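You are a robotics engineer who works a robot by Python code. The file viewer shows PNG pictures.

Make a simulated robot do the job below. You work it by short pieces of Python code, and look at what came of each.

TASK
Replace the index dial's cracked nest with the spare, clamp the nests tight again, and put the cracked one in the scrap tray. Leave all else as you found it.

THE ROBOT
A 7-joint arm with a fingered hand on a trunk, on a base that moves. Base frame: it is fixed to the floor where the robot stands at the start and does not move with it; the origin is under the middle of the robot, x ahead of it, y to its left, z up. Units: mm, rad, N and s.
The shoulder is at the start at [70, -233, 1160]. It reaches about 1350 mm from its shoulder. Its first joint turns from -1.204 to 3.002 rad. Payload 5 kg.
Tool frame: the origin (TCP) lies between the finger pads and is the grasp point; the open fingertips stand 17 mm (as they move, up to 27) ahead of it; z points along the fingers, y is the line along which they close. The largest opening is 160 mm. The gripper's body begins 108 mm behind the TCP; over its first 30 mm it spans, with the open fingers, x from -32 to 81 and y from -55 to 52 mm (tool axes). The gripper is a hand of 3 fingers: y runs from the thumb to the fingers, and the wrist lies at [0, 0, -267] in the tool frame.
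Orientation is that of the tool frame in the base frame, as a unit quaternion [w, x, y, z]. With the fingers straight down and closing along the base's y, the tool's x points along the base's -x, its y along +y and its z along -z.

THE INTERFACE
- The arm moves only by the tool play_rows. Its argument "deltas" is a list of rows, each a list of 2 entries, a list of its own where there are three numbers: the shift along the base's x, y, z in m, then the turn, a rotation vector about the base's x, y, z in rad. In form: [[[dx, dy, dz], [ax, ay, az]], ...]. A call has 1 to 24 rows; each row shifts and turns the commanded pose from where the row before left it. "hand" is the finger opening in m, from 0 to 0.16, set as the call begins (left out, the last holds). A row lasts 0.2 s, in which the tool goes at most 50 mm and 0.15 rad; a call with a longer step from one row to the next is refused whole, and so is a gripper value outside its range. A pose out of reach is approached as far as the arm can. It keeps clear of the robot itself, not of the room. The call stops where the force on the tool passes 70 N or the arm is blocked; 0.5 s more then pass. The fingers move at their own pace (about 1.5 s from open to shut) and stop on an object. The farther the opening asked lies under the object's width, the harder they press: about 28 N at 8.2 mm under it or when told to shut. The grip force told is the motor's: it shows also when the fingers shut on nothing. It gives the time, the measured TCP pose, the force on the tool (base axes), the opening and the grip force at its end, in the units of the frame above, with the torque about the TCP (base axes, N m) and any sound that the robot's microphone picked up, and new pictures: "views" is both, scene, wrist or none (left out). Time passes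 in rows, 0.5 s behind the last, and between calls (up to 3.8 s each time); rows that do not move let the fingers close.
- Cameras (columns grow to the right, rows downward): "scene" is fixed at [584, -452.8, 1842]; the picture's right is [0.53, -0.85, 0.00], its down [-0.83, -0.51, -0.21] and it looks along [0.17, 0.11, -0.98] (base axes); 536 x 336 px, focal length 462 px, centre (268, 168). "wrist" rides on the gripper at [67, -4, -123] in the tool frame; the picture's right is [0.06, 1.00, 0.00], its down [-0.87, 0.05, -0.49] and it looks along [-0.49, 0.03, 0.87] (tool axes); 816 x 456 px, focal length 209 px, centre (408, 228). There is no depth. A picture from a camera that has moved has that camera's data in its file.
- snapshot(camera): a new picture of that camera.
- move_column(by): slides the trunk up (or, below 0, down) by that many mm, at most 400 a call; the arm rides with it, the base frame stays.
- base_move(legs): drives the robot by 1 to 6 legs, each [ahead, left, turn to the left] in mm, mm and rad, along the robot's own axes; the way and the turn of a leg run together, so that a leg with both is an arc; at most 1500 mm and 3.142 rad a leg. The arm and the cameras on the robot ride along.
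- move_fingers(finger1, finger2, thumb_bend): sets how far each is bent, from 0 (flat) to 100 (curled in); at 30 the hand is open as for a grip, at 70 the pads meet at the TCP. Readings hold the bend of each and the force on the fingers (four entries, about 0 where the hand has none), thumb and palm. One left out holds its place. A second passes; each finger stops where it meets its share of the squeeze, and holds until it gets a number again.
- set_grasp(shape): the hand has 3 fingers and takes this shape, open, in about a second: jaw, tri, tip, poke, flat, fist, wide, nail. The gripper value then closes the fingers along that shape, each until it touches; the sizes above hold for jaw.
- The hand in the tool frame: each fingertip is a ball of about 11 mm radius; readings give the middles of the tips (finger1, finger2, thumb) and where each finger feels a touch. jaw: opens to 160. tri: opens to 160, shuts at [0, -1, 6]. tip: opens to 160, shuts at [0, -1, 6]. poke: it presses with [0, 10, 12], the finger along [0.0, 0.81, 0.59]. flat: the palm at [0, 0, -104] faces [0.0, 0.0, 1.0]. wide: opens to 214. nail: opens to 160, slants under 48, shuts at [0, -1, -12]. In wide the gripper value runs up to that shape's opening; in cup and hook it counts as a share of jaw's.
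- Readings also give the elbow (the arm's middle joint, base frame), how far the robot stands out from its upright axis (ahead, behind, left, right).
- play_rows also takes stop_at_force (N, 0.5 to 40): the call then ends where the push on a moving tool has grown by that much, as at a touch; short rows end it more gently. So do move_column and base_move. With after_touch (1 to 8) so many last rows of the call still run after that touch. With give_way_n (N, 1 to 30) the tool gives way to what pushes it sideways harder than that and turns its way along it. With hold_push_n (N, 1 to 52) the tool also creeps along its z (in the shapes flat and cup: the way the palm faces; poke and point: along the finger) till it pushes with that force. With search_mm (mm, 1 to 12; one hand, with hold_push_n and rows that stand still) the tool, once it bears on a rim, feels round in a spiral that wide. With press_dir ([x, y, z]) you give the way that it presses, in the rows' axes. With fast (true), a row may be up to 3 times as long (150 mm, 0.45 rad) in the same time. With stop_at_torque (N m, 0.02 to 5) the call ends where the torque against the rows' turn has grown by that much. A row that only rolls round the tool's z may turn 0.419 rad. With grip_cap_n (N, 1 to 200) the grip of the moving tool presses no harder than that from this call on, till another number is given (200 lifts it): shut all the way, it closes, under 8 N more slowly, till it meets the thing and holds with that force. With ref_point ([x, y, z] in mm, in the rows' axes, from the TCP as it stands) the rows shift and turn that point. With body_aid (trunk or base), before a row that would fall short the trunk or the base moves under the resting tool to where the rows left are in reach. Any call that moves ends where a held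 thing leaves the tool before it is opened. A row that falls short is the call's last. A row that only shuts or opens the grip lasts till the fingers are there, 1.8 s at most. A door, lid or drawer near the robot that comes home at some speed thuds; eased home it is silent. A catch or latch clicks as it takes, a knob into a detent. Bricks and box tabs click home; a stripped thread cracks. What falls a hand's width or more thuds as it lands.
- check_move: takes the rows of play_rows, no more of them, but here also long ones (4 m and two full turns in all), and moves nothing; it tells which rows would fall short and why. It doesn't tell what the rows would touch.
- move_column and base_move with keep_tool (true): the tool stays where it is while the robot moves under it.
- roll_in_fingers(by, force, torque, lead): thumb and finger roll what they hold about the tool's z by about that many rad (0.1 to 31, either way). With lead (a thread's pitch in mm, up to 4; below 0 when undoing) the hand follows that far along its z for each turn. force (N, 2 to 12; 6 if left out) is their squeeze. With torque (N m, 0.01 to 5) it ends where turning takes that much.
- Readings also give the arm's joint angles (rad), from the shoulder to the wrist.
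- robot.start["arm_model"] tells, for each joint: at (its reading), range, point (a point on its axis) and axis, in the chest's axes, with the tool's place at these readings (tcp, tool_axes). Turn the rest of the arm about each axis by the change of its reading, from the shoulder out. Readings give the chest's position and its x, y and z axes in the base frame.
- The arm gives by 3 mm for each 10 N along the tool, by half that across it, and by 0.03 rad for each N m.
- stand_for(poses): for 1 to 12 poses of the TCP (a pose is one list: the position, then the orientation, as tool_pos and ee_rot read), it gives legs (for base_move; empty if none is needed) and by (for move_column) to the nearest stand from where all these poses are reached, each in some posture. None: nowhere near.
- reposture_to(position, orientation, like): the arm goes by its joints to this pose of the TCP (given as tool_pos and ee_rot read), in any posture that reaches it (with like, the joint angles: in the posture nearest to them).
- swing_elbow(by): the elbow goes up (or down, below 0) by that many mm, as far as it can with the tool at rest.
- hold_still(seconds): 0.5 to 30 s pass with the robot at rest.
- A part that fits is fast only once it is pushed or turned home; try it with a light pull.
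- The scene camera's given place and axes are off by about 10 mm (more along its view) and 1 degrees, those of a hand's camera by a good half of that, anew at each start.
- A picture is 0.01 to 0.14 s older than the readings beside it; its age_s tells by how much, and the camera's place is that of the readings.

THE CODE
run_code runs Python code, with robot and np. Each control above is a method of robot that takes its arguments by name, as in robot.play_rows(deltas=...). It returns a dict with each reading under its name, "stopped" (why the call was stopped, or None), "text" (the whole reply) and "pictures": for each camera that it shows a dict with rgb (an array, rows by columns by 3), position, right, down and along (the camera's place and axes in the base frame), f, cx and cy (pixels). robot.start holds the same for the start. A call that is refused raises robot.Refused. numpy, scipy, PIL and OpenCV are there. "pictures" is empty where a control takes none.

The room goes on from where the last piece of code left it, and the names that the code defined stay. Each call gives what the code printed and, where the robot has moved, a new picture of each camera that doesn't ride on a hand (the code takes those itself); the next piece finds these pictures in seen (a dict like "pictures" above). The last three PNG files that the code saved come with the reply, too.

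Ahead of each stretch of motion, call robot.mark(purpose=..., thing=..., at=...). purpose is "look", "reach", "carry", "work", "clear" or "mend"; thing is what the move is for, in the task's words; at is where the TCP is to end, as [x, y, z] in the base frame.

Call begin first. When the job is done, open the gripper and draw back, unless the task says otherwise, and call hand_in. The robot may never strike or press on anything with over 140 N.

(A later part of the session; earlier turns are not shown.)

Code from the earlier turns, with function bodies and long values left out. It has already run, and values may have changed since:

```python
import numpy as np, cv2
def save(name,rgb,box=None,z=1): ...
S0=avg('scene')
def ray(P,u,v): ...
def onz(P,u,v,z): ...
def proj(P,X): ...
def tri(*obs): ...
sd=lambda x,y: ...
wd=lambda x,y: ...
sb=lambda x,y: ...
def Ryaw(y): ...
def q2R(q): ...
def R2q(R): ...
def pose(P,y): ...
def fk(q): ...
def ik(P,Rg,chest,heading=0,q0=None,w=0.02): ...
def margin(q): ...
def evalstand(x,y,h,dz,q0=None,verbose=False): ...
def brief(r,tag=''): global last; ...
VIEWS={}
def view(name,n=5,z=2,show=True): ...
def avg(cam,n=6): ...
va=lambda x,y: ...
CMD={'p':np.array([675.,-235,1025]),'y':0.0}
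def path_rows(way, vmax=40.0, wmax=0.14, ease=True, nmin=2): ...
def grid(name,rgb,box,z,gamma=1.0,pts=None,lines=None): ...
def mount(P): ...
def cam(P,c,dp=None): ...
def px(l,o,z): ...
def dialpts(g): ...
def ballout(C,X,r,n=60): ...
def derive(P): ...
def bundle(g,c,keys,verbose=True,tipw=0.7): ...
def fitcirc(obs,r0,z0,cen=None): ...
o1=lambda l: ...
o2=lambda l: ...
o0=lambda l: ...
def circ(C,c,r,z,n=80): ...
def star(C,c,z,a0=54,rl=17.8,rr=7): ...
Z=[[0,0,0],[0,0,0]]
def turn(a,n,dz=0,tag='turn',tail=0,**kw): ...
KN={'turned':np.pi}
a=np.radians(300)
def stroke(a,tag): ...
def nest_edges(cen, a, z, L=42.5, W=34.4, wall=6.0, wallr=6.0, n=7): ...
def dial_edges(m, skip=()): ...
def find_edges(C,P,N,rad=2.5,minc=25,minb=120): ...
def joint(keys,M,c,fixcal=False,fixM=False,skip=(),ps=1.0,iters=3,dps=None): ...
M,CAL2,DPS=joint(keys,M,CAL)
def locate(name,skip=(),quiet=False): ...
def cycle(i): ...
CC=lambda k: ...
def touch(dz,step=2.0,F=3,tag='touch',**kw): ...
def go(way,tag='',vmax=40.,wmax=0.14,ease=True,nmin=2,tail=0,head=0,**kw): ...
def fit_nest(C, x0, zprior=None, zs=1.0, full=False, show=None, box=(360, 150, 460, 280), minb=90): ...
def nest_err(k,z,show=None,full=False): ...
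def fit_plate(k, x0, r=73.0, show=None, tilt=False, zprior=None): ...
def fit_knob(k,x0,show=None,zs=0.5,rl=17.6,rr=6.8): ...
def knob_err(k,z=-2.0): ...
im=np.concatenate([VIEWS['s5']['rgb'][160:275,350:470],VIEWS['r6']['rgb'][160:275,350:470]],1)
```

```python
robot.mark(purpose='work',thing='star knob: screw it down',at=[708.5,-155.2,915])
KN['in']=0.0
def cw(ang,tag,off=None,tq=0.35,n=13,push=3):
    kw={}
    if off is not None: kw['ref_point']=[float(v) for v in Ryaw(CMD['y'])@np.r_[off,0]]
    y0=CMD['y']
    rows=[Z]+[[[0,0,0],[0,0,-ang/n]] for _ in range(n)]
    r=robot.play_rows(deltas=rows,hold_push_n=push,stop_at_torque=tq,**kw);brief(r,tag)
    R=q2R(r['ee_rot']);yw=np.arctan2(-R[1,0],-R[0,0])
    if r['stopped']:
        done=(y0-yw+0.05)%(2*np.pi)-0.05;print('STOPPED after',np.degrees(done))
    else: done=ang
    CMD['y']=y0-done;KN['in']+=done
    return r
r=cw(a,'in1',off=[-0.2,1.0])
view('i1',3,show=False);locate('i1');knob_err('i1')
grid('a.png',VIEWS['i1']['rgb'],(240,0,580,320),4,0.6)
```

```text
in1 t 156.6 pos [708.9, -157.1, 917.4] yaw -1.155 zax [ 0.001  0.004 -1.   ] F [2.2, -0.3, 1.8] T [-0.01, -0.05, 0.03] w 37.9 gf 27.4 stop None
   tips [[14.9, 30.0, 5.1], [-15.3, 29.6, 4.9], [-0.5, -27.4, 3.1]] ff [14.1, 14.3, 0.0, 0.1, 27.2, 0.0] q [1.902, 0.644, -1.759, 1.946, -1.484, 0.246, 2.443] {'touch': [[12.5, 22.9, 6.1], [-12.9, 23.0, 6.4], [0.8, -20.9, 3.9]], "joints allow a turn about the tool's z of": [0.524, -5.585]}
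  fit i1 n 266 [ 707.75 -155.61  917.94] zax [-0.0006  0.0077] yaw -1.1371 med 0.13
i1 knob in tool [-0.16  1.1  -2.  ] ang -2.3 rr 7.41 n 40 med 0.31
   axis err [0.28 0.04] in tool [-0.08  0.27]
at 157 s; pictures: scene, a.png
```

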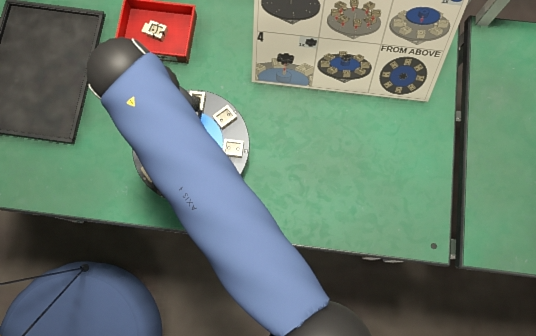

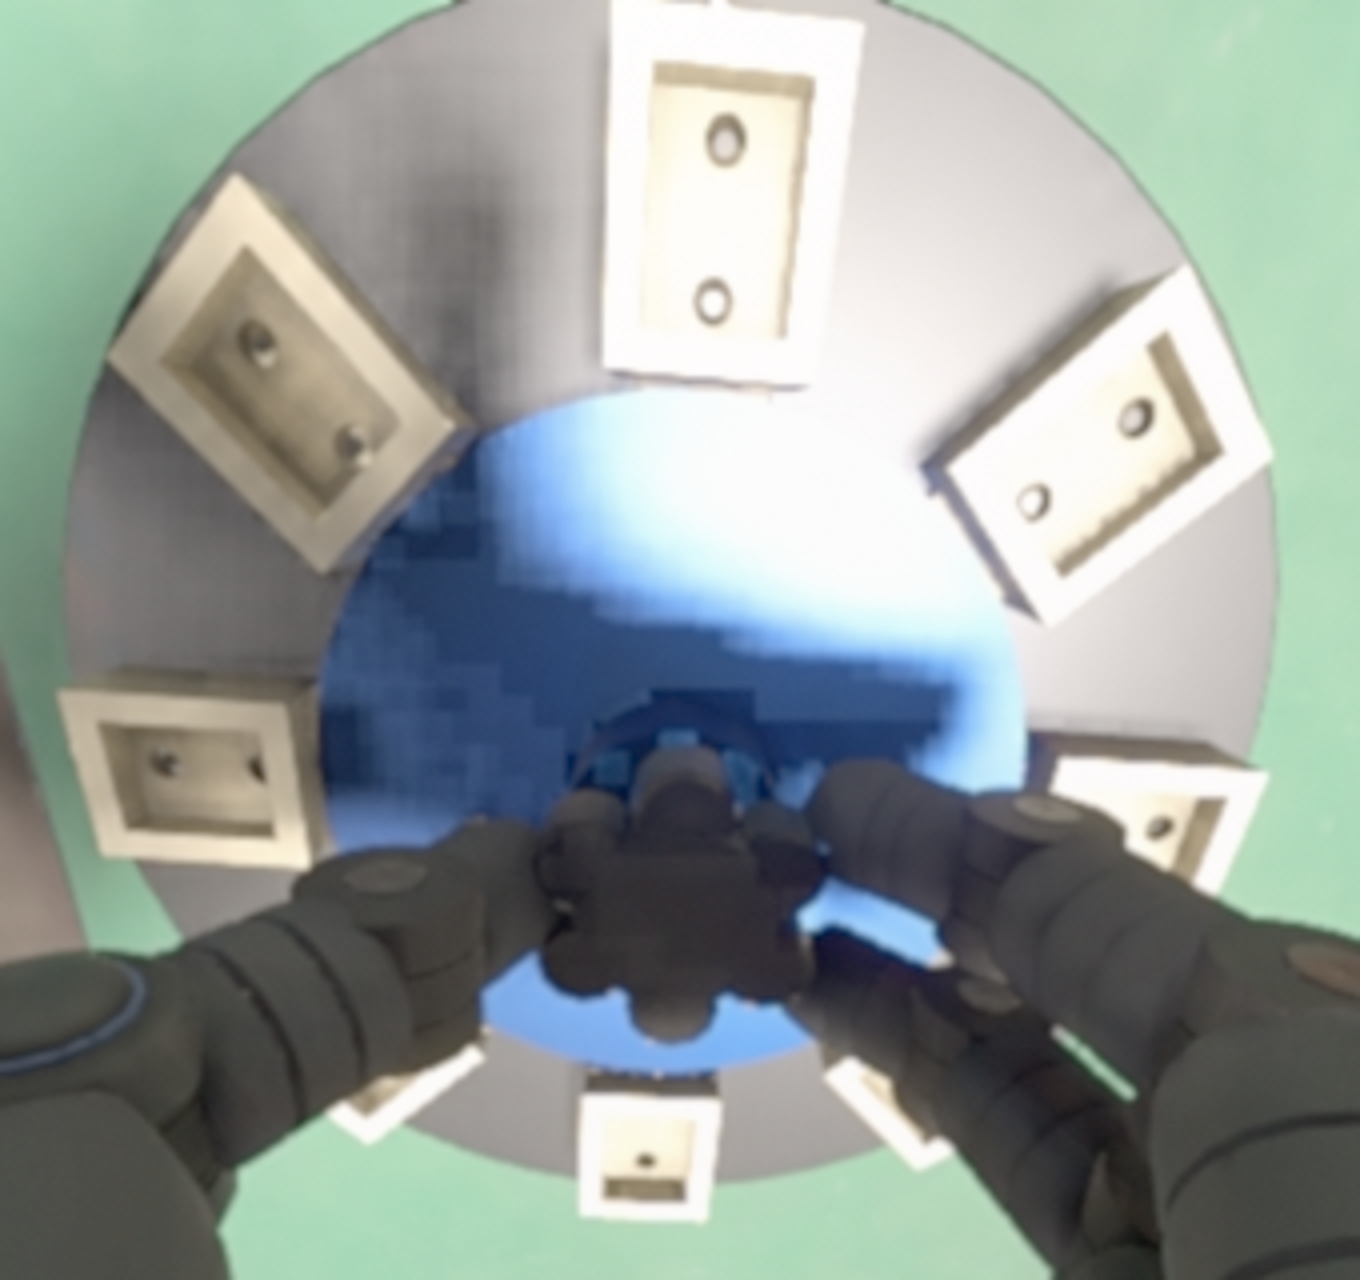

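```python
def cycle_in(i,tq=0.35):
    zk=915.0+1.25*max(0,np.radians(1480)-KN['in'])/(2*np.pi)
    p=VIEWS[f'i{i-1}']['fit_pos']
    back=np.radians(234)-CMD['y'];back=np.floor(back/(np.pi/3)+0.05)*np.pi/3;n=int(np.ceil(back/0.41))
    d=np.array([M[0],M[1],zk+0.8])-p; d=np.clip(d,-2,2)/1000
    rows=[Z,Z]+[[list(map(float,d/n)),[0,0,back/n]] for _ in range(n)]
    r=robot.play_rows(deltas=rows,hand=0.062);CMD['y']+=back;brief(r,'wind back')
    view(f'j{i}',3,show=False);p,_=locate(f'j{i}');x=fit_knob(f'j{i}',[0,0,p[2]-zk-0.7],zs=0.05)
    d=np.array([M[0],M[1],zk])-p;print('  corr',d.round(2))
    assert np.abs(d).max()<5 and not r['stopped'] and abs(x[3])<0.12
    rows=[[list(map(float,d/1000)),[0,0,0]],Z,Z,Z] if np.abs(d).max()>0.9 else [Z]
    r=robot.play_rows(deltas=rows,hand=0.0);brief(r,'grip')
    assert 33<r['width']<42
    r=cw(a,f'in{i}',tq=tq)
    view(f'i{i}',3,show=False);p,_=locate(f'i{i}');knob_err(f'i{i}',-0.7)
    return r['stopped']
for i in (2,3,4):
    if cycle_in(i): break
print(np.degrees(KN['in']))
grid('a.png',VIEWS[f'i{i}']['rgb'],(240,0,580,320),4,0.6)
```

```text
wind back t 161.2 pos [707.6, -155.0, 919.8] yaw -2.199 zax [-0.004 -0.002 -1.   ] F [-0.3, -0.4, 0.4] T [0.0, -0.02, 0.0] w 62.2 gf 0.0 stop None
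   tips [[14.7, 40.9, 5.9], [-14.4, 41.1, 5.9], [0.3, -42.3, 5.2]] ff [0.0, 0.0, 0.0, 0.0, 0.0, 0.1] q [2.203, 0.534, -2.192, 1.972, -1.122, 0.386, -2.73] {"joints allow a turn about the tool's z of": [5.76, -0.349]}
  fit j2 n 301 [ 708.38 -155.01  920.1 ] zax [ 0.002  -0.0015] yaw -2.2024 med 0.11
j2 knob in tool [-0.69  0.17  0.29] ang -1.5 rr 7.37 n 41 med 0.1
  corr [ 0.14 -0.17 -1.  ]
grip t 162.5 pos [710.1, -156.1, 920.0] yaw -2.202 zax [-0.003 -0.004 -1.   ] F [1.0, -0.4, -0.3] T [-0.02, 0.03, 0.02] w 39.6 gf 19.7 stop None
   tips [[15.1, 30.3, 5.7], [-15.4, 31.3, 5.9], [0.0, -33.1, 4.7]] ff [1.2, 0.4, 0.1, 0.0, 0.9, 0.0] q [2.203, 0.534, -2.192, 1.972, -1.122, 0.386, -2.726] {'mean force': [0.26, -0.07, 0.2], 'touch': [[12.8, 20.5, 5.6], [-12.1, 20.4, 6.1], [1.9, -21.8, 4.7]], "joints allow a turn about the tool's z of": [5.76, -0.349]}
in2 t 167.4 pos [708.5, -156.9, 916.5] yaw -1.158 zax [ 0.001  0.002 -1.   ] F [0.2, -3.9, 3.9] T [-0.02, -0.02, 0.03] w 37.1 gf 27.6 stop None
   tips [[14.8, 29.0, 5.6], [-14.6, 29.3, 5.4], [-0.7, -28.6, 4.6]] ff [12.8, 13.7, 0.1, 0.0, 28.7, 0.0] q [1.902, 0.639, -1.761, 1.943, -1.485, 0.244, 2.445] {'touch': [[12.4, 21.9, 5.7], [-12.3, 22.2, 5.6], [1.5, -20.8, 4.2]], "joints allow a turn about the tool's z of": [0.524, -5.585]}
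  fit i2 n 268 [ 708.39 -155.19  917.03] zax [0.0013 0.0041] yaw -1.1414 med 0.11
i2 knob in tool [-0.74  0.4  -0.7 ] ang -2.2 rr 7.63 n 38 med 0.34
   axis err [ 0.56 -0.44] in tool [-0.63  0.33]
wind back t 172.8 pos [708.4, -154.2, 917.7] yaw -2.195 zax [-0.004 -0.    -1.   ] F [0.5, 0.5, -0.4] T [0.0, 0.03, 0.0] w 62.0 gf 0.1 stop None
   tips [[15.2, 42.2, 5.5], [-15.1, 40.9, 6.4], [0.2, -42.5, 5.0]] ff [0.0, 0.1, 0.0, 0.1, 0.1, 0.0] q [2.197, 0.538, -2.189, 1.972, -1.124, 0.384, -2.733] {"joints allow a turn about the tool's z of": [5.76, -0.349]}
  fit j3 n 292 [ 707.9  -155.22  918.43] zax [-0.0014  0.0003] yaw -2.1979 med 0.1
j3 knob in tool [-0.06  0.4  -0.33] ang -1.1 rr 7.29 n 41 med 0.09
  corr [ 0.63  0.04 -0.37]
grip t 174.8 pos [708.4, -154.2, 917.4] yaw -2.202 zax [-0.001 -0.003 -1.   ] F [-0.3, 0.2, -0.1] T [-0.03, -0.05, -0.04] w 37.8 gf 27.1 stop None
   tips [[15.5, 29.3, 5.9], [-15.5, 28.4, 6.1], [0.5, -29.0, 4.0]] ff [11.0, 11.5, 0.0, 0.0, 23.9, 0.0] q [2.197, 0.538, -2.189, 1.972, -1.126, 0.382, -2.726] {'mean force': [-0.54, 0.12, -0.02], 'touch': [[13.0, 22.5, 5.2], [-11.7, 21.5, 5.9], [0.5, -20.4, 3.8]], "joints allow a turn about the tool's z of": [5.76, -0.349]}
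in3 t 179.7 pos [709.2, -155.6, 915.7] yaw -1.155 zax [-0.001  0.003 -1.   ] F [-1.4, -3.1, 1.2] T [0.01, -0.04, 0.03] w 37.7 gf 27.9 stop None
   tips [[15.5, 29.3, 5.9], [-15.5, 28.4, 6.1], [0.5, -29.0, 4.0]] ff [12.8, 14.0, 0.0, 0.1, 30.3, 0.0] q [1.901, 0.639, -1.763, 1.943, -1.484, 0.243, 2.445] {'touch': [[12.4, 21.5, 6.3], [-10.2, 22.6, 6.0], [0.6, -21.1, 4.0]], "joints allow a turn about the tool's z of": [0.524, -5.585]}
  fit i3 n 269 [ 708.31 -155.51  915.86] zax [0.0001 0.0046] yaw -1.1423 med 0.11
i3 knob in tool [-0.41  0.61 -0.7 ] ang -1.7 rr 7.68 n 37 med 0.24
   axis err [ 0.51 -0.36] in tool [-0.54  0.32]
wind back t 184.3 pos [708.7, -155.6, 918.0] yaw -2.193 zax [-0.002  0.004 -1.   ] F [0.2, 0.7, -0.1] T [-0.01, -0.01, 0.01] w 62.5 gf 0.1 stop None
   tips [[14.8, 41.0, 6.4], [-14.8, 41.9, 5.9], [-0.3, -42.6, 5.0]] ff [0.0, 0.0, 0.0, 0.1, 0.1, 0.0] q [2.196, 0.541, -2.185, 1.972, -1.124, 0.382, -2.737] {"joints allow a turn about the tool's z of": [5.76, -0.349]}
  fit j4 n 295 [ 708.82 -155.71  918.32] zax [-0.0004  0.0041] yaw -2.1999 med 0.12
j4 knob in tool [-0.07 -0.54  0.61] ang -1.1 rr 7.27 n 42 med 0.12
  corr [-0.29  0.53 -1.31]
grip t 185.6 pos [709.1, -154.5, 916.9] yaw -2.199 zax [-0.001  0.002 -1.   ] F [-0.6, 1.7, 0.2] T [0.04, -0.01, 0.04] w 38.6 gf 28.1 stop None
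   tips [[15.2, 30.5, 5.0], [-14.5, 30.7, 5.3], [-0.6, -29.8, 5.6]] ff [3.3, 3.7, 0.0, 0.1, 7.0, 0.1] q [2.194, 0.541, -2.183, 1.974, -1.124, 0.379, -2.73] {'mean force': [0.14, 0.06, 0.23], 'touch': [[12.9, 21.6, 6.3], [-12.1, 21.9, 5.7], [2.7, -20.8, 5.0]], "joints allow a turn about the tool's z of": [5.76, -0.349]}
in4 t 190.6 pos [708.4, -154.9, 914.9] yaw -1.155 zax [-0.001  0.003 -1.   ] F [0.0, -2.1, 1.1] T [-0.04, -0.06, 0.06] w 37.8 gf 28.1 stop None
   tips [[15.4, 29.6, 6.6], [-14.9, 29.9, 5.2], [-0.8, -28.8, 3.8]] ff [12.9, 13.4, 0.1, 0.0, 28.0, 0.0] q [1.897, 0.641, -1.759, 1.944, -1.484, 0.241, 2.445] {'touch': [[11.6, 22.9, 6.3], [-13.6, 22.9, 5.9], [2.4, -22.6, 4.1]], "joints allow a turn about the tool's z of": [0.524, -5.585]}
  fit i4 n 263 [ 708.37 -154.79  914.41] zax [0.0011 0.0057] yaw -1.1506 med 0.12
i4 knob in tool [-1.28  0.29 -0.7 ] ang -0.3 rr 7.68 n 38 med 0.3
   axis err [ 0.65 -0.54] in tool [-0.76  0.38]
1200.0
at 191 s; pictures: scene, a.png
```

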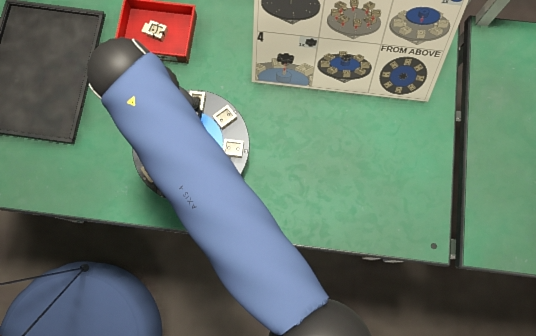

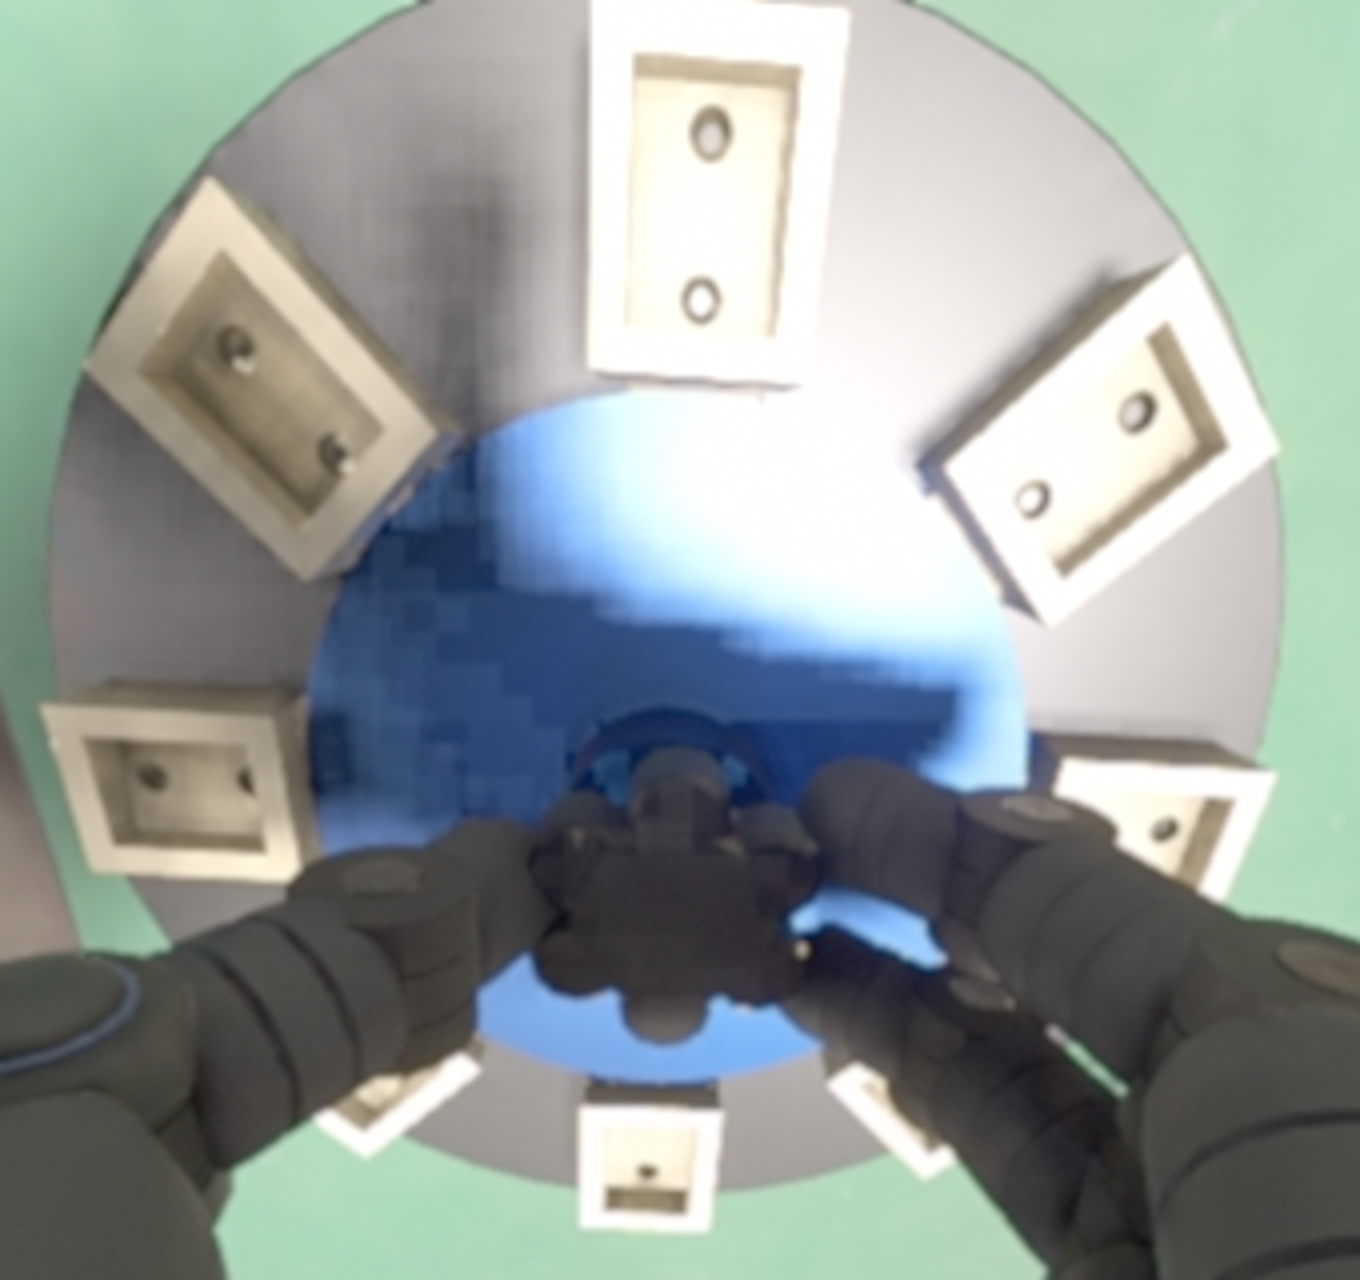

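```python
def cw(ang,tag,off=None,tq=0.35,n=13,push=3):
    y0=CMD['y'];fast=7*0.40;ns=15
    rows=[Z]+[[[0,0,0],[0,0,-0.40]]]*7+[[[0,0,0],[0,0,-(ang-fast)/ns]]]*ns
    r=robot.play_rows(deltas=rows,hold_push_n=push,stop_at_torque=tq);brief(r,tag)
    R=q2R(r['ee_rot']);yw=np.arctan2(-R[1,0],-R[0,0])
    if r['stopped']:
        done=(y0-yw+0.05)%(2*np.pi)-0.05;print('STOPPED after',np.degrees(done))
    else: done=ang
    CMD['y']=y0-done;KN['in']+=done
    return r
cycle_in(5,tq=0.3)
print(np.degrees(KN['in']));print(last['text'])
grid('a.png',VIEWS['i5']['rgb'],(240,0,580,320),4,0.6)
```

```text
wind back t 195.2 pos [706.7, -155.1, 915.9] yaw -2.195 zax [-0.002 -0.001 -1.   ] F [0.2, -0.2, 0.8] T [0.02, -0.01, -0.02] w 62.6 gf 0.1 stop None
   tips [[15.0, 41.1, 6.2], [-15.3, 41.1, 6.1], [-0.5, -43.0, 4.8]] ff [0.0, 0.1, 0.0, 0.1, 0.0, 0.0] q [2.201, 0.538, -2.192, 1.976, -1.121, 0.384, -2.731] {"joints allow a turn about the tool's z of": [5.76, -0.349]}
  fit j5 n 288 [ 707.38 -154.94  916.21] zax [0.0005 0.0004] yaw -2.1986 med 0.12
j5 knob in tool [ 0.26  1.04 -0.47] ang -0.2 rr 7.23 n 41 med 0.12
  corr [ 1.14 -0.24 -0.23]
grip t 196.5 pos [708.7, -156.6, 915.6] yaw -2.201 zax [-0.002 -0.001 -1.   ] F [0.9, 0.1, 0.4] T [0.02, -0.01, -0.03] w 40.8 gf 25.6 stop None
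   tips [[15.6, 29.1, 6.4], [-14.8, 29.2, 6.2], [-0.1, -33.7, 4.3]] ff [1.5, 1.1, 0.1, 0.0, 1.9, 0.0] q [2.199, 0.538, -2.194, 1.972, -1.121, 0.384, -2.73] {'mean force': [0.32, 0.26, -0.03], 'touch': [[13.2, 20.4, 6.1], [-11.7, 19.8, 6.8], [-3.5, -22.7, 5.1]], "joints allow a turn about the tool's z of": [5.76, -0.349]}
in5 t 202.7 pos [709.5, -155.9, 914.7] yaw -1.087 zax [-0.001  0.003 -1.   ] F [-1.2, 1.4, 1.4] T [0.03, -0.02, -0.13] w 38.5 gf 28.1 stop stopped in row 23: the torque grew by the amount asked; the commanded pose is now the measured one
   tips [[15.3, 27.6, 6.5], [-15.9, 28.3, 4.8], [-0.2, -29.4, 3.9]] ff [13.2, 13.5, 0.1, 0.0, 28.3, 0.0] q [1.901, 0.639, -1.766, 1.941, -1.48, 0.243, 2.372] {'touch': [[13.1, 21.0, 5.6], [-10.5, 20.4, 5.3], [-0.8, -21.8, 3.7]], "joints allow a turn about the tool's z of": [0.524, -5.411], 'stopped in row 23': 'the torque grew by the amount asked; the commanded pose is now the measured one'}
STOPPED after 296.2615449617837
  fit i5 n 255 [ 709.43 -155.24  913.56] zax [0.0009 0.0059] yaw -1.0794 med 0.13
i5 knob in tool [-0.33 -0.41 -0.7 ] ang -1.7 rr 7.44 n 39 med 0.22
   axis err [ 0.72 -0.43] in tool [-0.72  0.44]
1496.261544961784
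t: 202.7
tool_pos: [709.5, -155.9, 914.7]
ee_rot: [-0.001, 0.517, 0.856, 0.001]
ft_force: [-1.2, 1.4, 1.4]
ft_torque: [0.03, -0.02, -0.13]
width: 38.5
grip_force: 28.1
shape: jaw
bend: [61.0, 62.0, 60.0]
finger forces: [13.2, 13.5, 0.1, 0.0, 28.3, 0.0]
fingertips: [[15.3, 27.6, 6.5], [-15.9, 28.3, 4.8], [-0.2, -29.4, 3.9]]
touch: [[13.1, 21.0, 5.6], [-10.5, 20.4, 5.3], [-0.8, -21.8, 3.7]]
joint angles: [1.901, 0.639, -1.766, 1.941, -1.48, 0.243, 2.372]
elbow: [519.5, -540.7, 1302.7]
joints allow a turn about the tool's z of: [0.524, -5.411]
trunk travel left (down, up): [-548.0, 392.0]
robot x, y, heading: [-0.3, 3.5, 0.003]
stands out: [790.0, 280.0, 280.0, 629.0]
chest position: [5.7, -3.7, 1157.1]
chest axes: [[1.0, 0.0, -0.0044], [0.0, 1.0, 0.0035], [0.0044, -0.0035, 1.0]]
stopped in row 23: the torque grew by the amount asked; the commanded pose is now the measured one
at 203 s; pictures: scene, a.png
```

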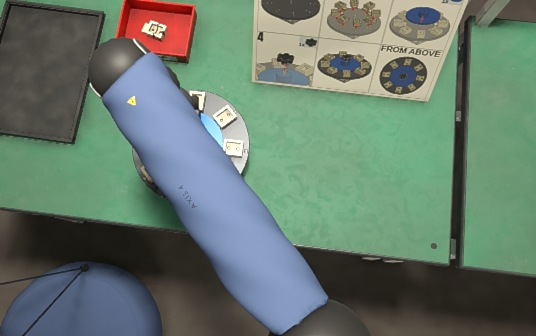

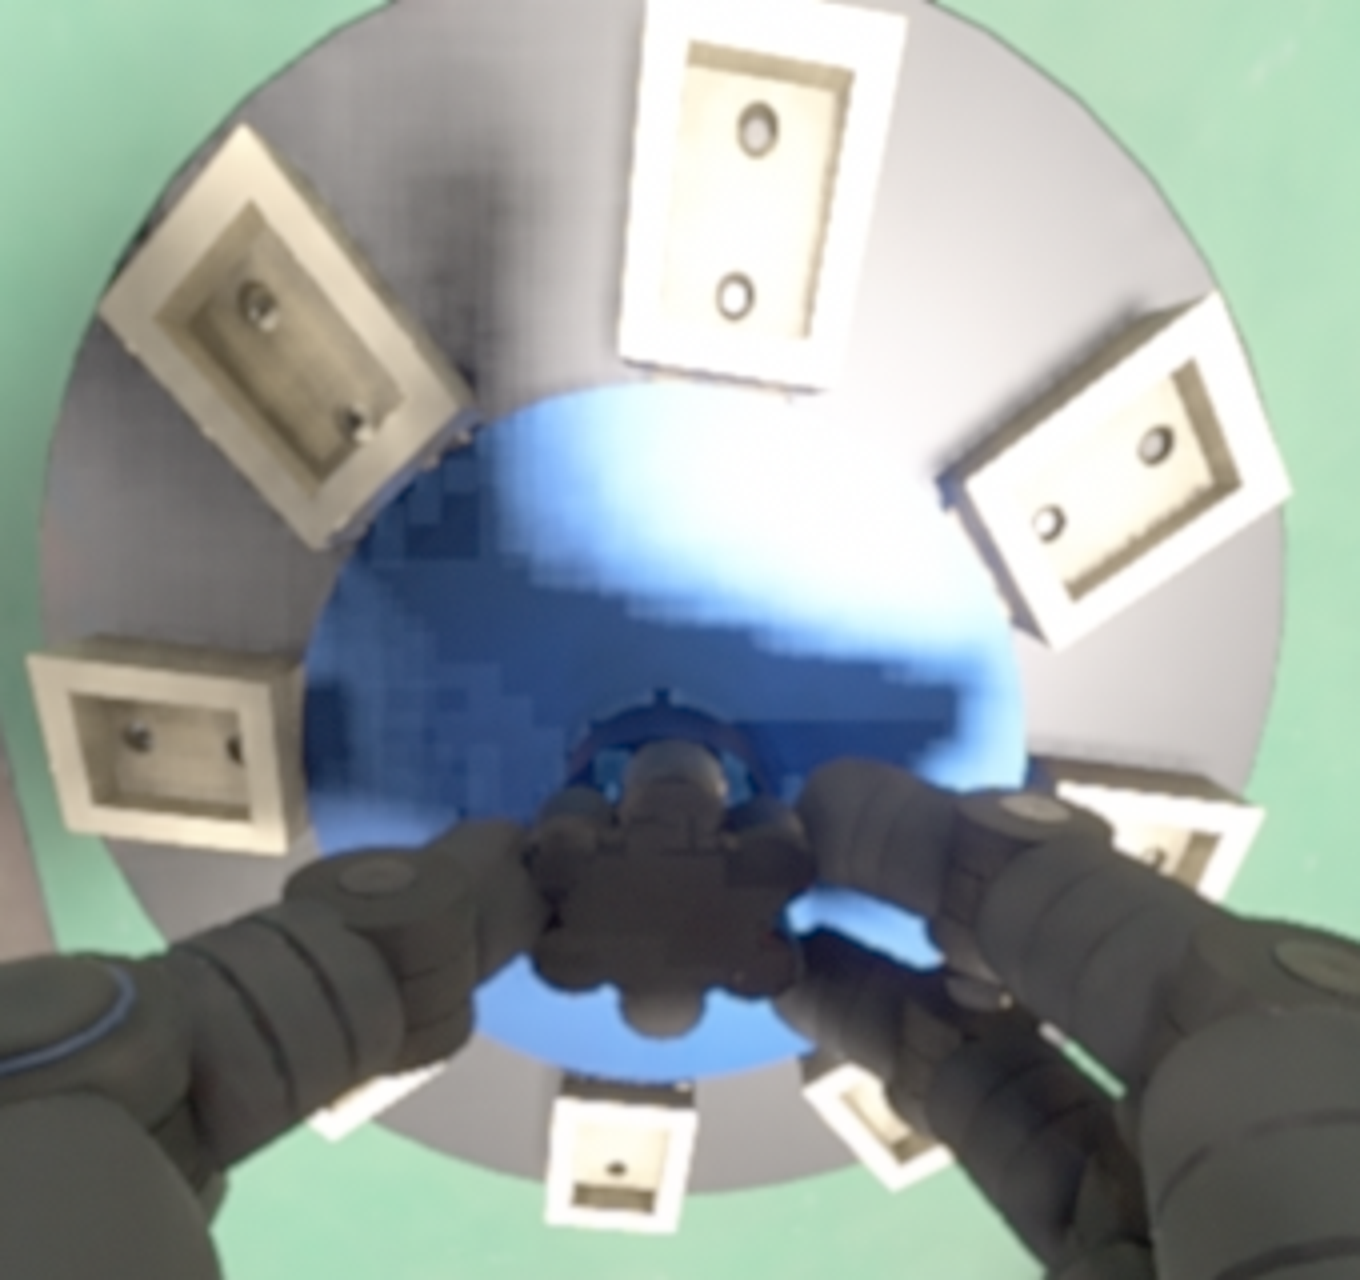

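```python
robot.mark(purpose='work',thing='star knob: tighten',at=[708.5,-155.2,914.5])
rows=[[[0,0,0],[0,0,-0.02]]]*8+[Z,Z]
r=robot.play_rows(deltas=rows,stop_at_torque=0.7);brief(r,'tighten')
view('u1',5,show=False);p,yw=locate('u1');x=fit_knob('u1',[0,0,-0.7],zs=0.05)
print('knob world angle',np.degrees(yw-x[3]))
for k in('v3','v4','v5','i5'):
    V=VIEWS[k];locate(k,quiet=True);xx=fit_knob(k,[0,0,-0.7],zs=0.05);print(k,np.degrees(np.arctan2(-V['fit_R'][1,0],-V['fit_R'][0,0])-xx[3]))
grid('a.png',VIEWS['u1']['rgb'],(240,0,580,320),4,0.6)
```

```text
tighten t 205.5 pos [709.4, -156.4, 914.6] yaw -1.233 zax [ 0.002  0.006 -1.   ] F [1.2, -3.4, 1.3] T [0.02, -0.02, 0.53] w 38.2 gf 27.8 stop None
   tips [[15.3, 27.6, 6.5], [-15.9, 28.3, 4.8], [-0.2, -29.4, 3.9]] ff [15.6, 10.9, 0.1, 0.1, 29.4, 0.0] q [2.073, 0.597, -2.012, 1.96, -1.278, 0.321, 2.552] {'mean force': [0.58, -2.6, 1.25], 'touch': [[12.4, 20.6, 5.8], [-10.3, 21.4, 5.2], [3.6, -22.0, 4.6]], "joints allow a turn about the tool's z of": [0.349, -5.585]}
  fit u1 n 287 [ 709.55 -155.71  913.49] zax [-0.0005  0.0082] yaw -1.2292 med 0.13
u1 knob in tool [-0.03 -0.41 -0.71] ang -3.7 rr 7.44 n 36 med 0.18
knob world angle -66.7630979416871
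v3 knob in tool [-0.9   0.66 -0.7 ] ang -0.8 rr 6.89 n 41 med 0.19
v3 -65.15593128081106
v4 knob in tool [-0.6   0.58 -0.7 ] ang -0.9 rr 7.2 n 39 med 0.23
v4 -64.90805782844473
v5 knob in tool [-0.42  0.4  -0.7 ] ang -0.4 rr 7.25 n 38 med 0.19
v5 -60.02105722706384
i5 knob in tool [-0.33 -0.41 -0.71] ang -1.7 rr 7.44 n 39 med 0.22
i5 -60.136380203779424
at 206 s; pictures: scene, a.png
```

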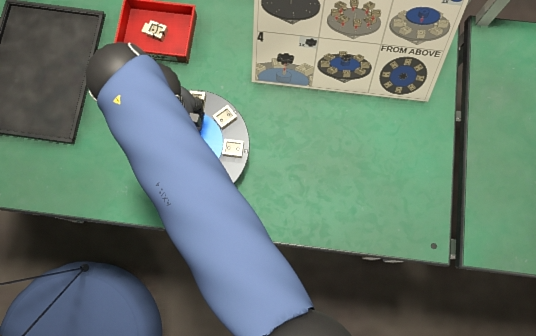

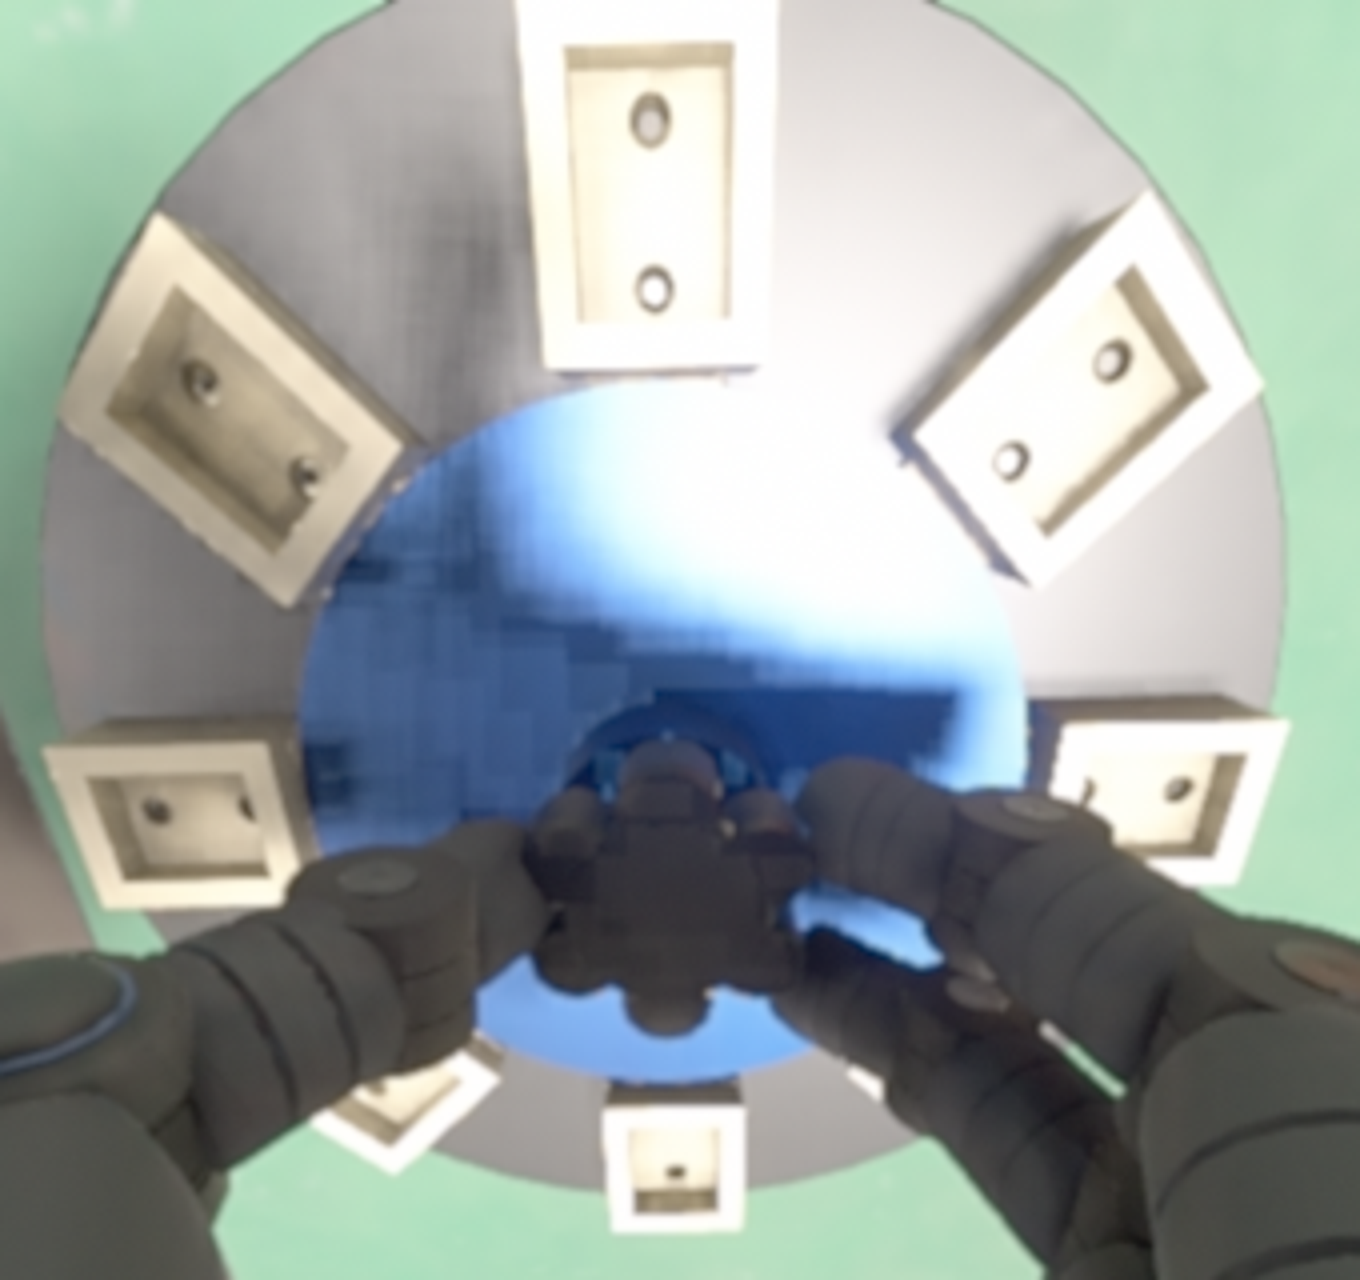

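```python
rows=[[[0,0,0],[0,0,-0.015]]]*3+[Z,Z]
r=robot.play_rows(deltas=rows,stop_at_torque=0.18);brief(r,'nip')
view('u2',5,show=False);p,yw=locate('u2');x=fit_knob('u2',[0,0,-0.7],zs=0.05)
print('knob world angle',np.degrees(yw-x[3]));print(r['text'][:330])
```

```text
nip t 206.6 pos [710.2, -156.6, 913.1] yaw -1.274 zax [ 0.001  0.004 -1.   ] F [1.8, -3.5, -0.2] T [0.01, -0.05, 0.66] w 38.2 gf 27.9 stop None
   tips [[15.3, 27.6, 6.5], [-15.9, 28.3, 4.8], [-0.2, -29.4, 3.9]] ff [15.8, 10.7, 0.1, 0.1, 29.6, 0.0] q [2.112, 0.581, -2.072, 1.965, -1.227, 0.337, 2.604] {'mean force': [1.0, -3.79, 0.82], 'touch': [[12.9, 21.0, 6.0], [-10.5, 22.5, 4.9], [3.9, -22.3, 4.0]], "joints allow a turn about the tool's z of": [0.349, -5.76]}
  fit u2 n 298 [ 709.46 -155.8   913.6 ] zax [-0.      0.0075] yaw -1.2695 med 0.14
u2 knob in tool [-0.09 -0.37 -0.71] ang -3.5 rr 7.3 n 32 med 0.15
knob world angle -69.1932134932749
t: 206.6
tool_pos: [710.2, -156.6, 913.1]
ee_rot: [-0.001, 0.595, 0.804, 0.002]
ft_force: [1.8, -3.5, -0.2]
mean force: [1.0, -3.79, 0.82]
ft_torque: [0.01, -0.05, 0.66]
width: 38.2
grip_force: 27.9
shape: jaw
bend: [61.0, 62.0, 61.0]
finger forces: [15.8, 10.7, 0.1, 0.1, 29.6, 0.0]
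fingertips: [[15.3, 27.6, 6.5], [-15.9, 28.3,
at 207 s; pictures: scene
```

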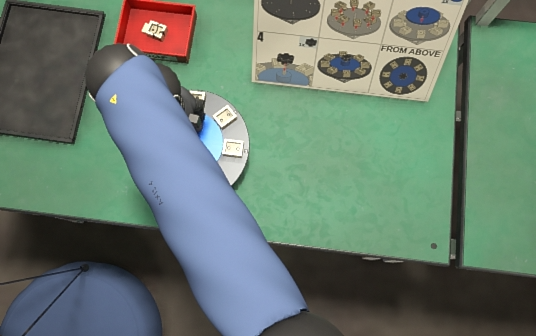

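```python
CMD['p']=np.array([709.5,-155.8,913.6]);CMD['y']=-1.29
way=[([709.5,-155.8,965],-1.29),([700,-220,1010],-1.1),([680,-400,1030],-0.7)]
rows,_=path_rows(way,36);cm=robot.check_move(deltas=rows);print(cm['text'])
if 'would fall short' not in cm:
    robot.mark(purpose='clear',thing='star knob',at=[680,-400,1030])
    r=go(way,'draw back',vmax=36,head=2,tail=1,hand=0.11)
    view('end')
    SE=avg('scene',4)
    im=np.concatenate([S0['rgb'][0:215,0:270],SE['rgb'][0:215,0:270]],1);save('cmp.png',im,None,3.5)
```

```text
every row is in reach
fingertips at the last pose, as now bent (base frame): [[686.0, -370.0, 1024.0], [709.0, -389.0, 1025.0], [661.0, -423.0, 1026.0]]
draw back t 214.3 pos [678.3, -400.8, 1028.3] yaw -0.707 zax [-0.004  0.006 -1.   ] F [-0.5, -0.3, 0.3] T [0.03, 0.02, -0.02] w 106.0 gf 0.1 stop None
   tips [[15.0, 64.8, 5.8], [-14.9, 65.6, 5.9], [-0.2, -66.7, 4.9]] ff [0.0, 0.0, 0.0, 0.1, 0.0, 0.1] q [2.471, 0.881, -2.327, 1.944, -1.379, 0.489, 1.606] {"joints allow a turn about the tool's z of": [1.396, -4.538]}
at 214 s; pictures: scene, end.png, cmp.png
```

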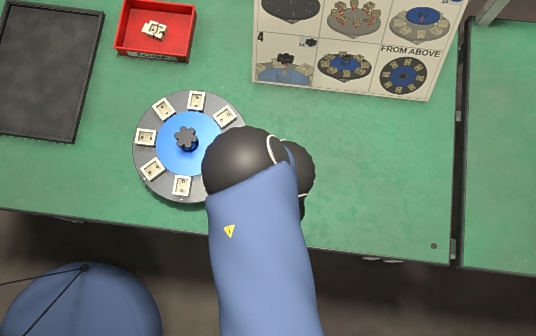

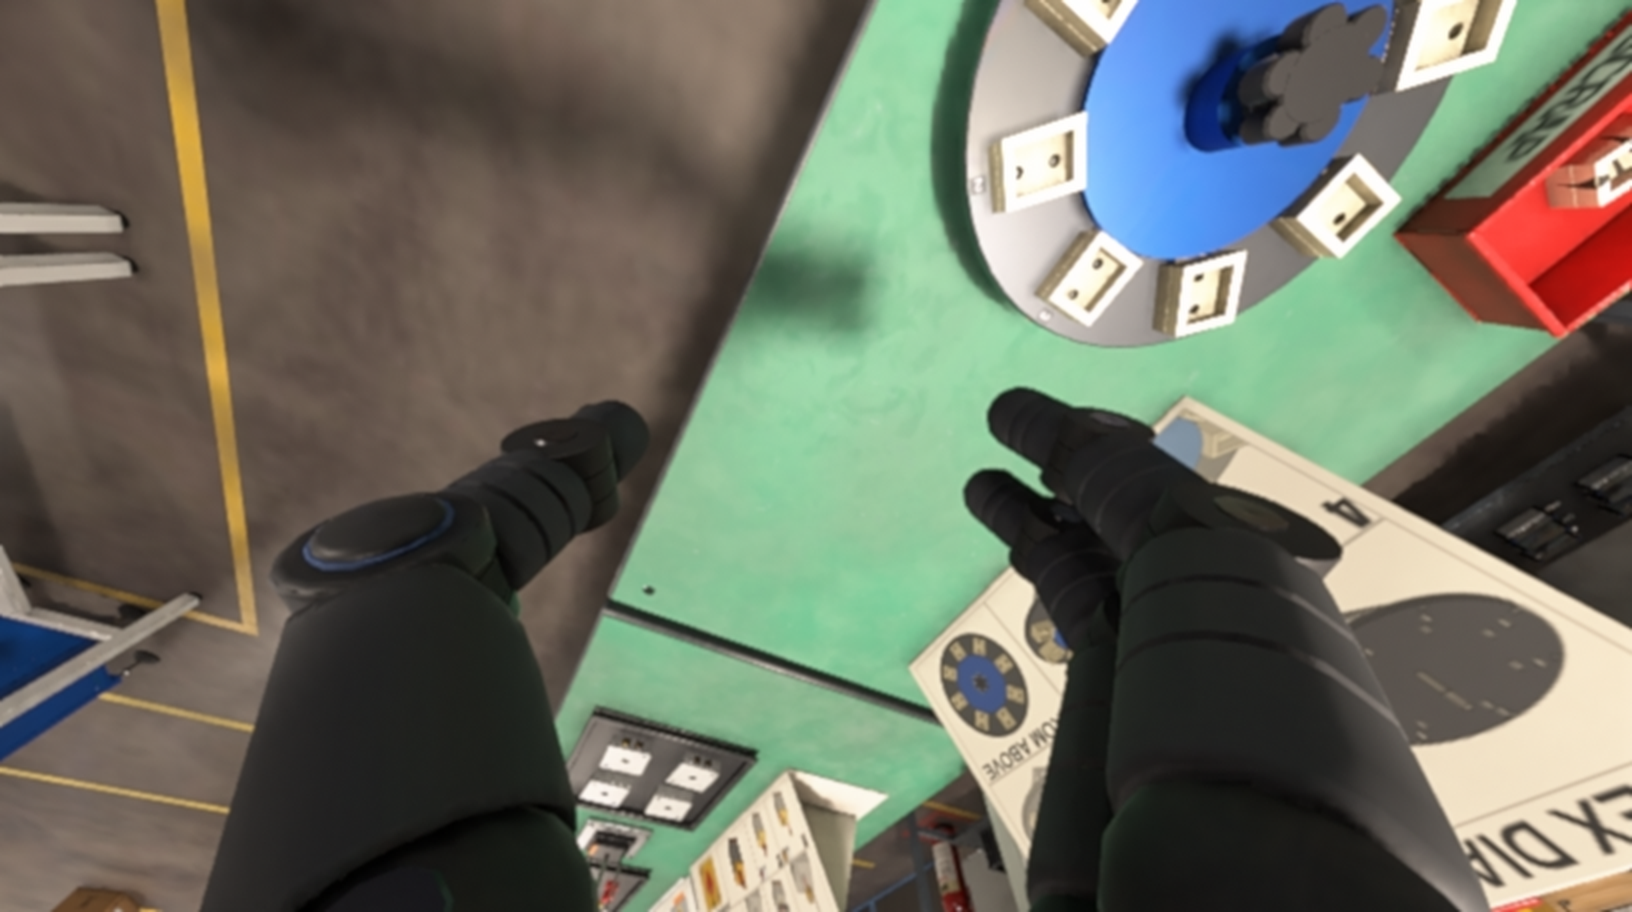

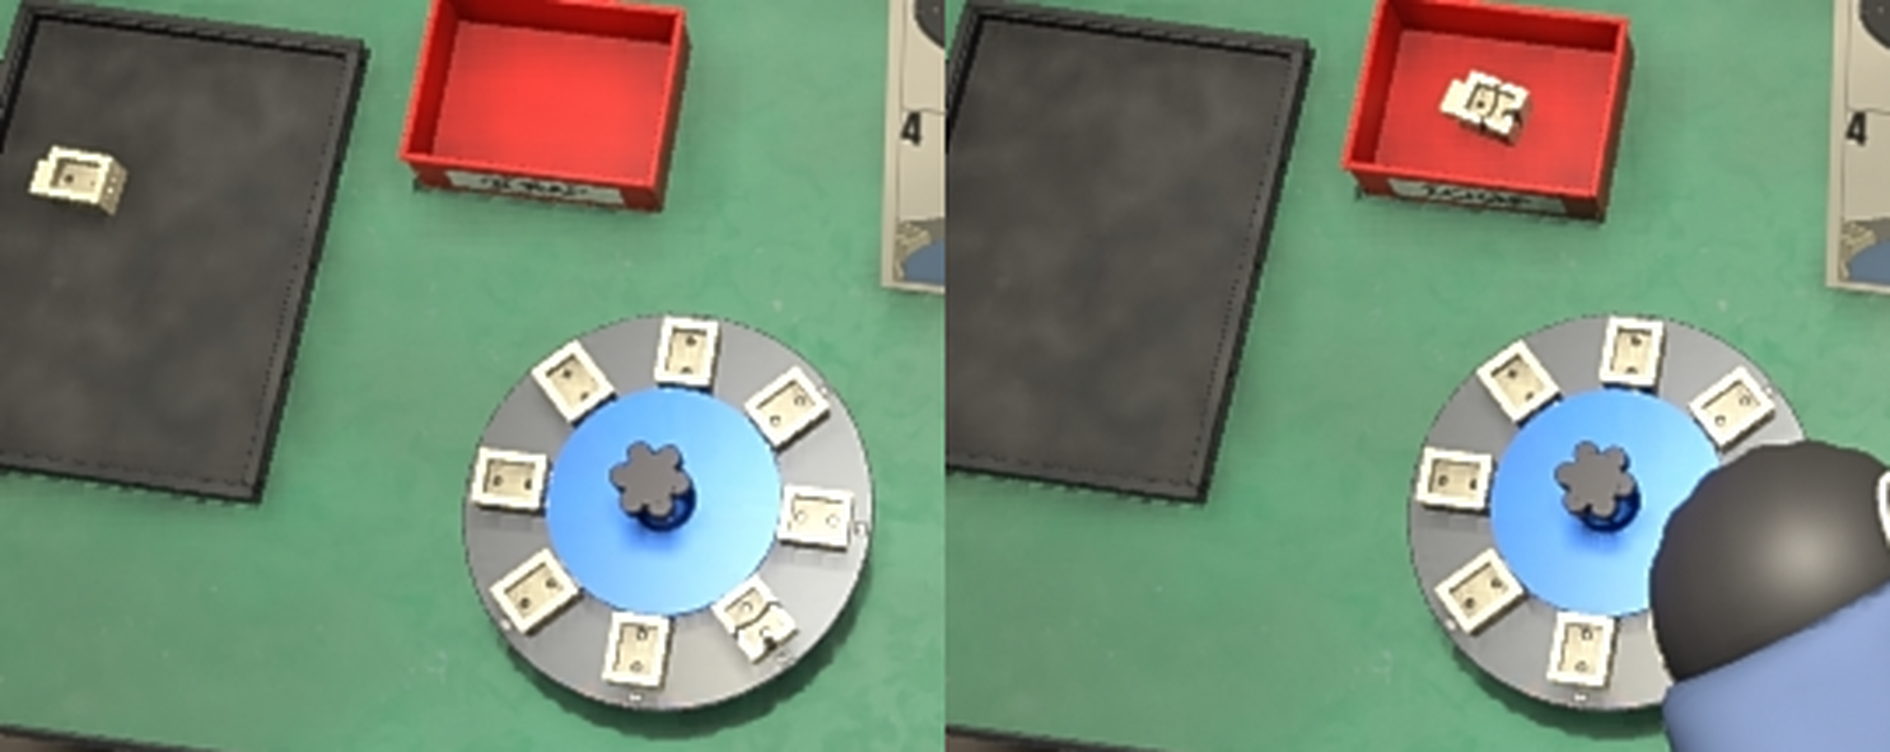

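Request:
hand_in()

```text
Handed in.
```

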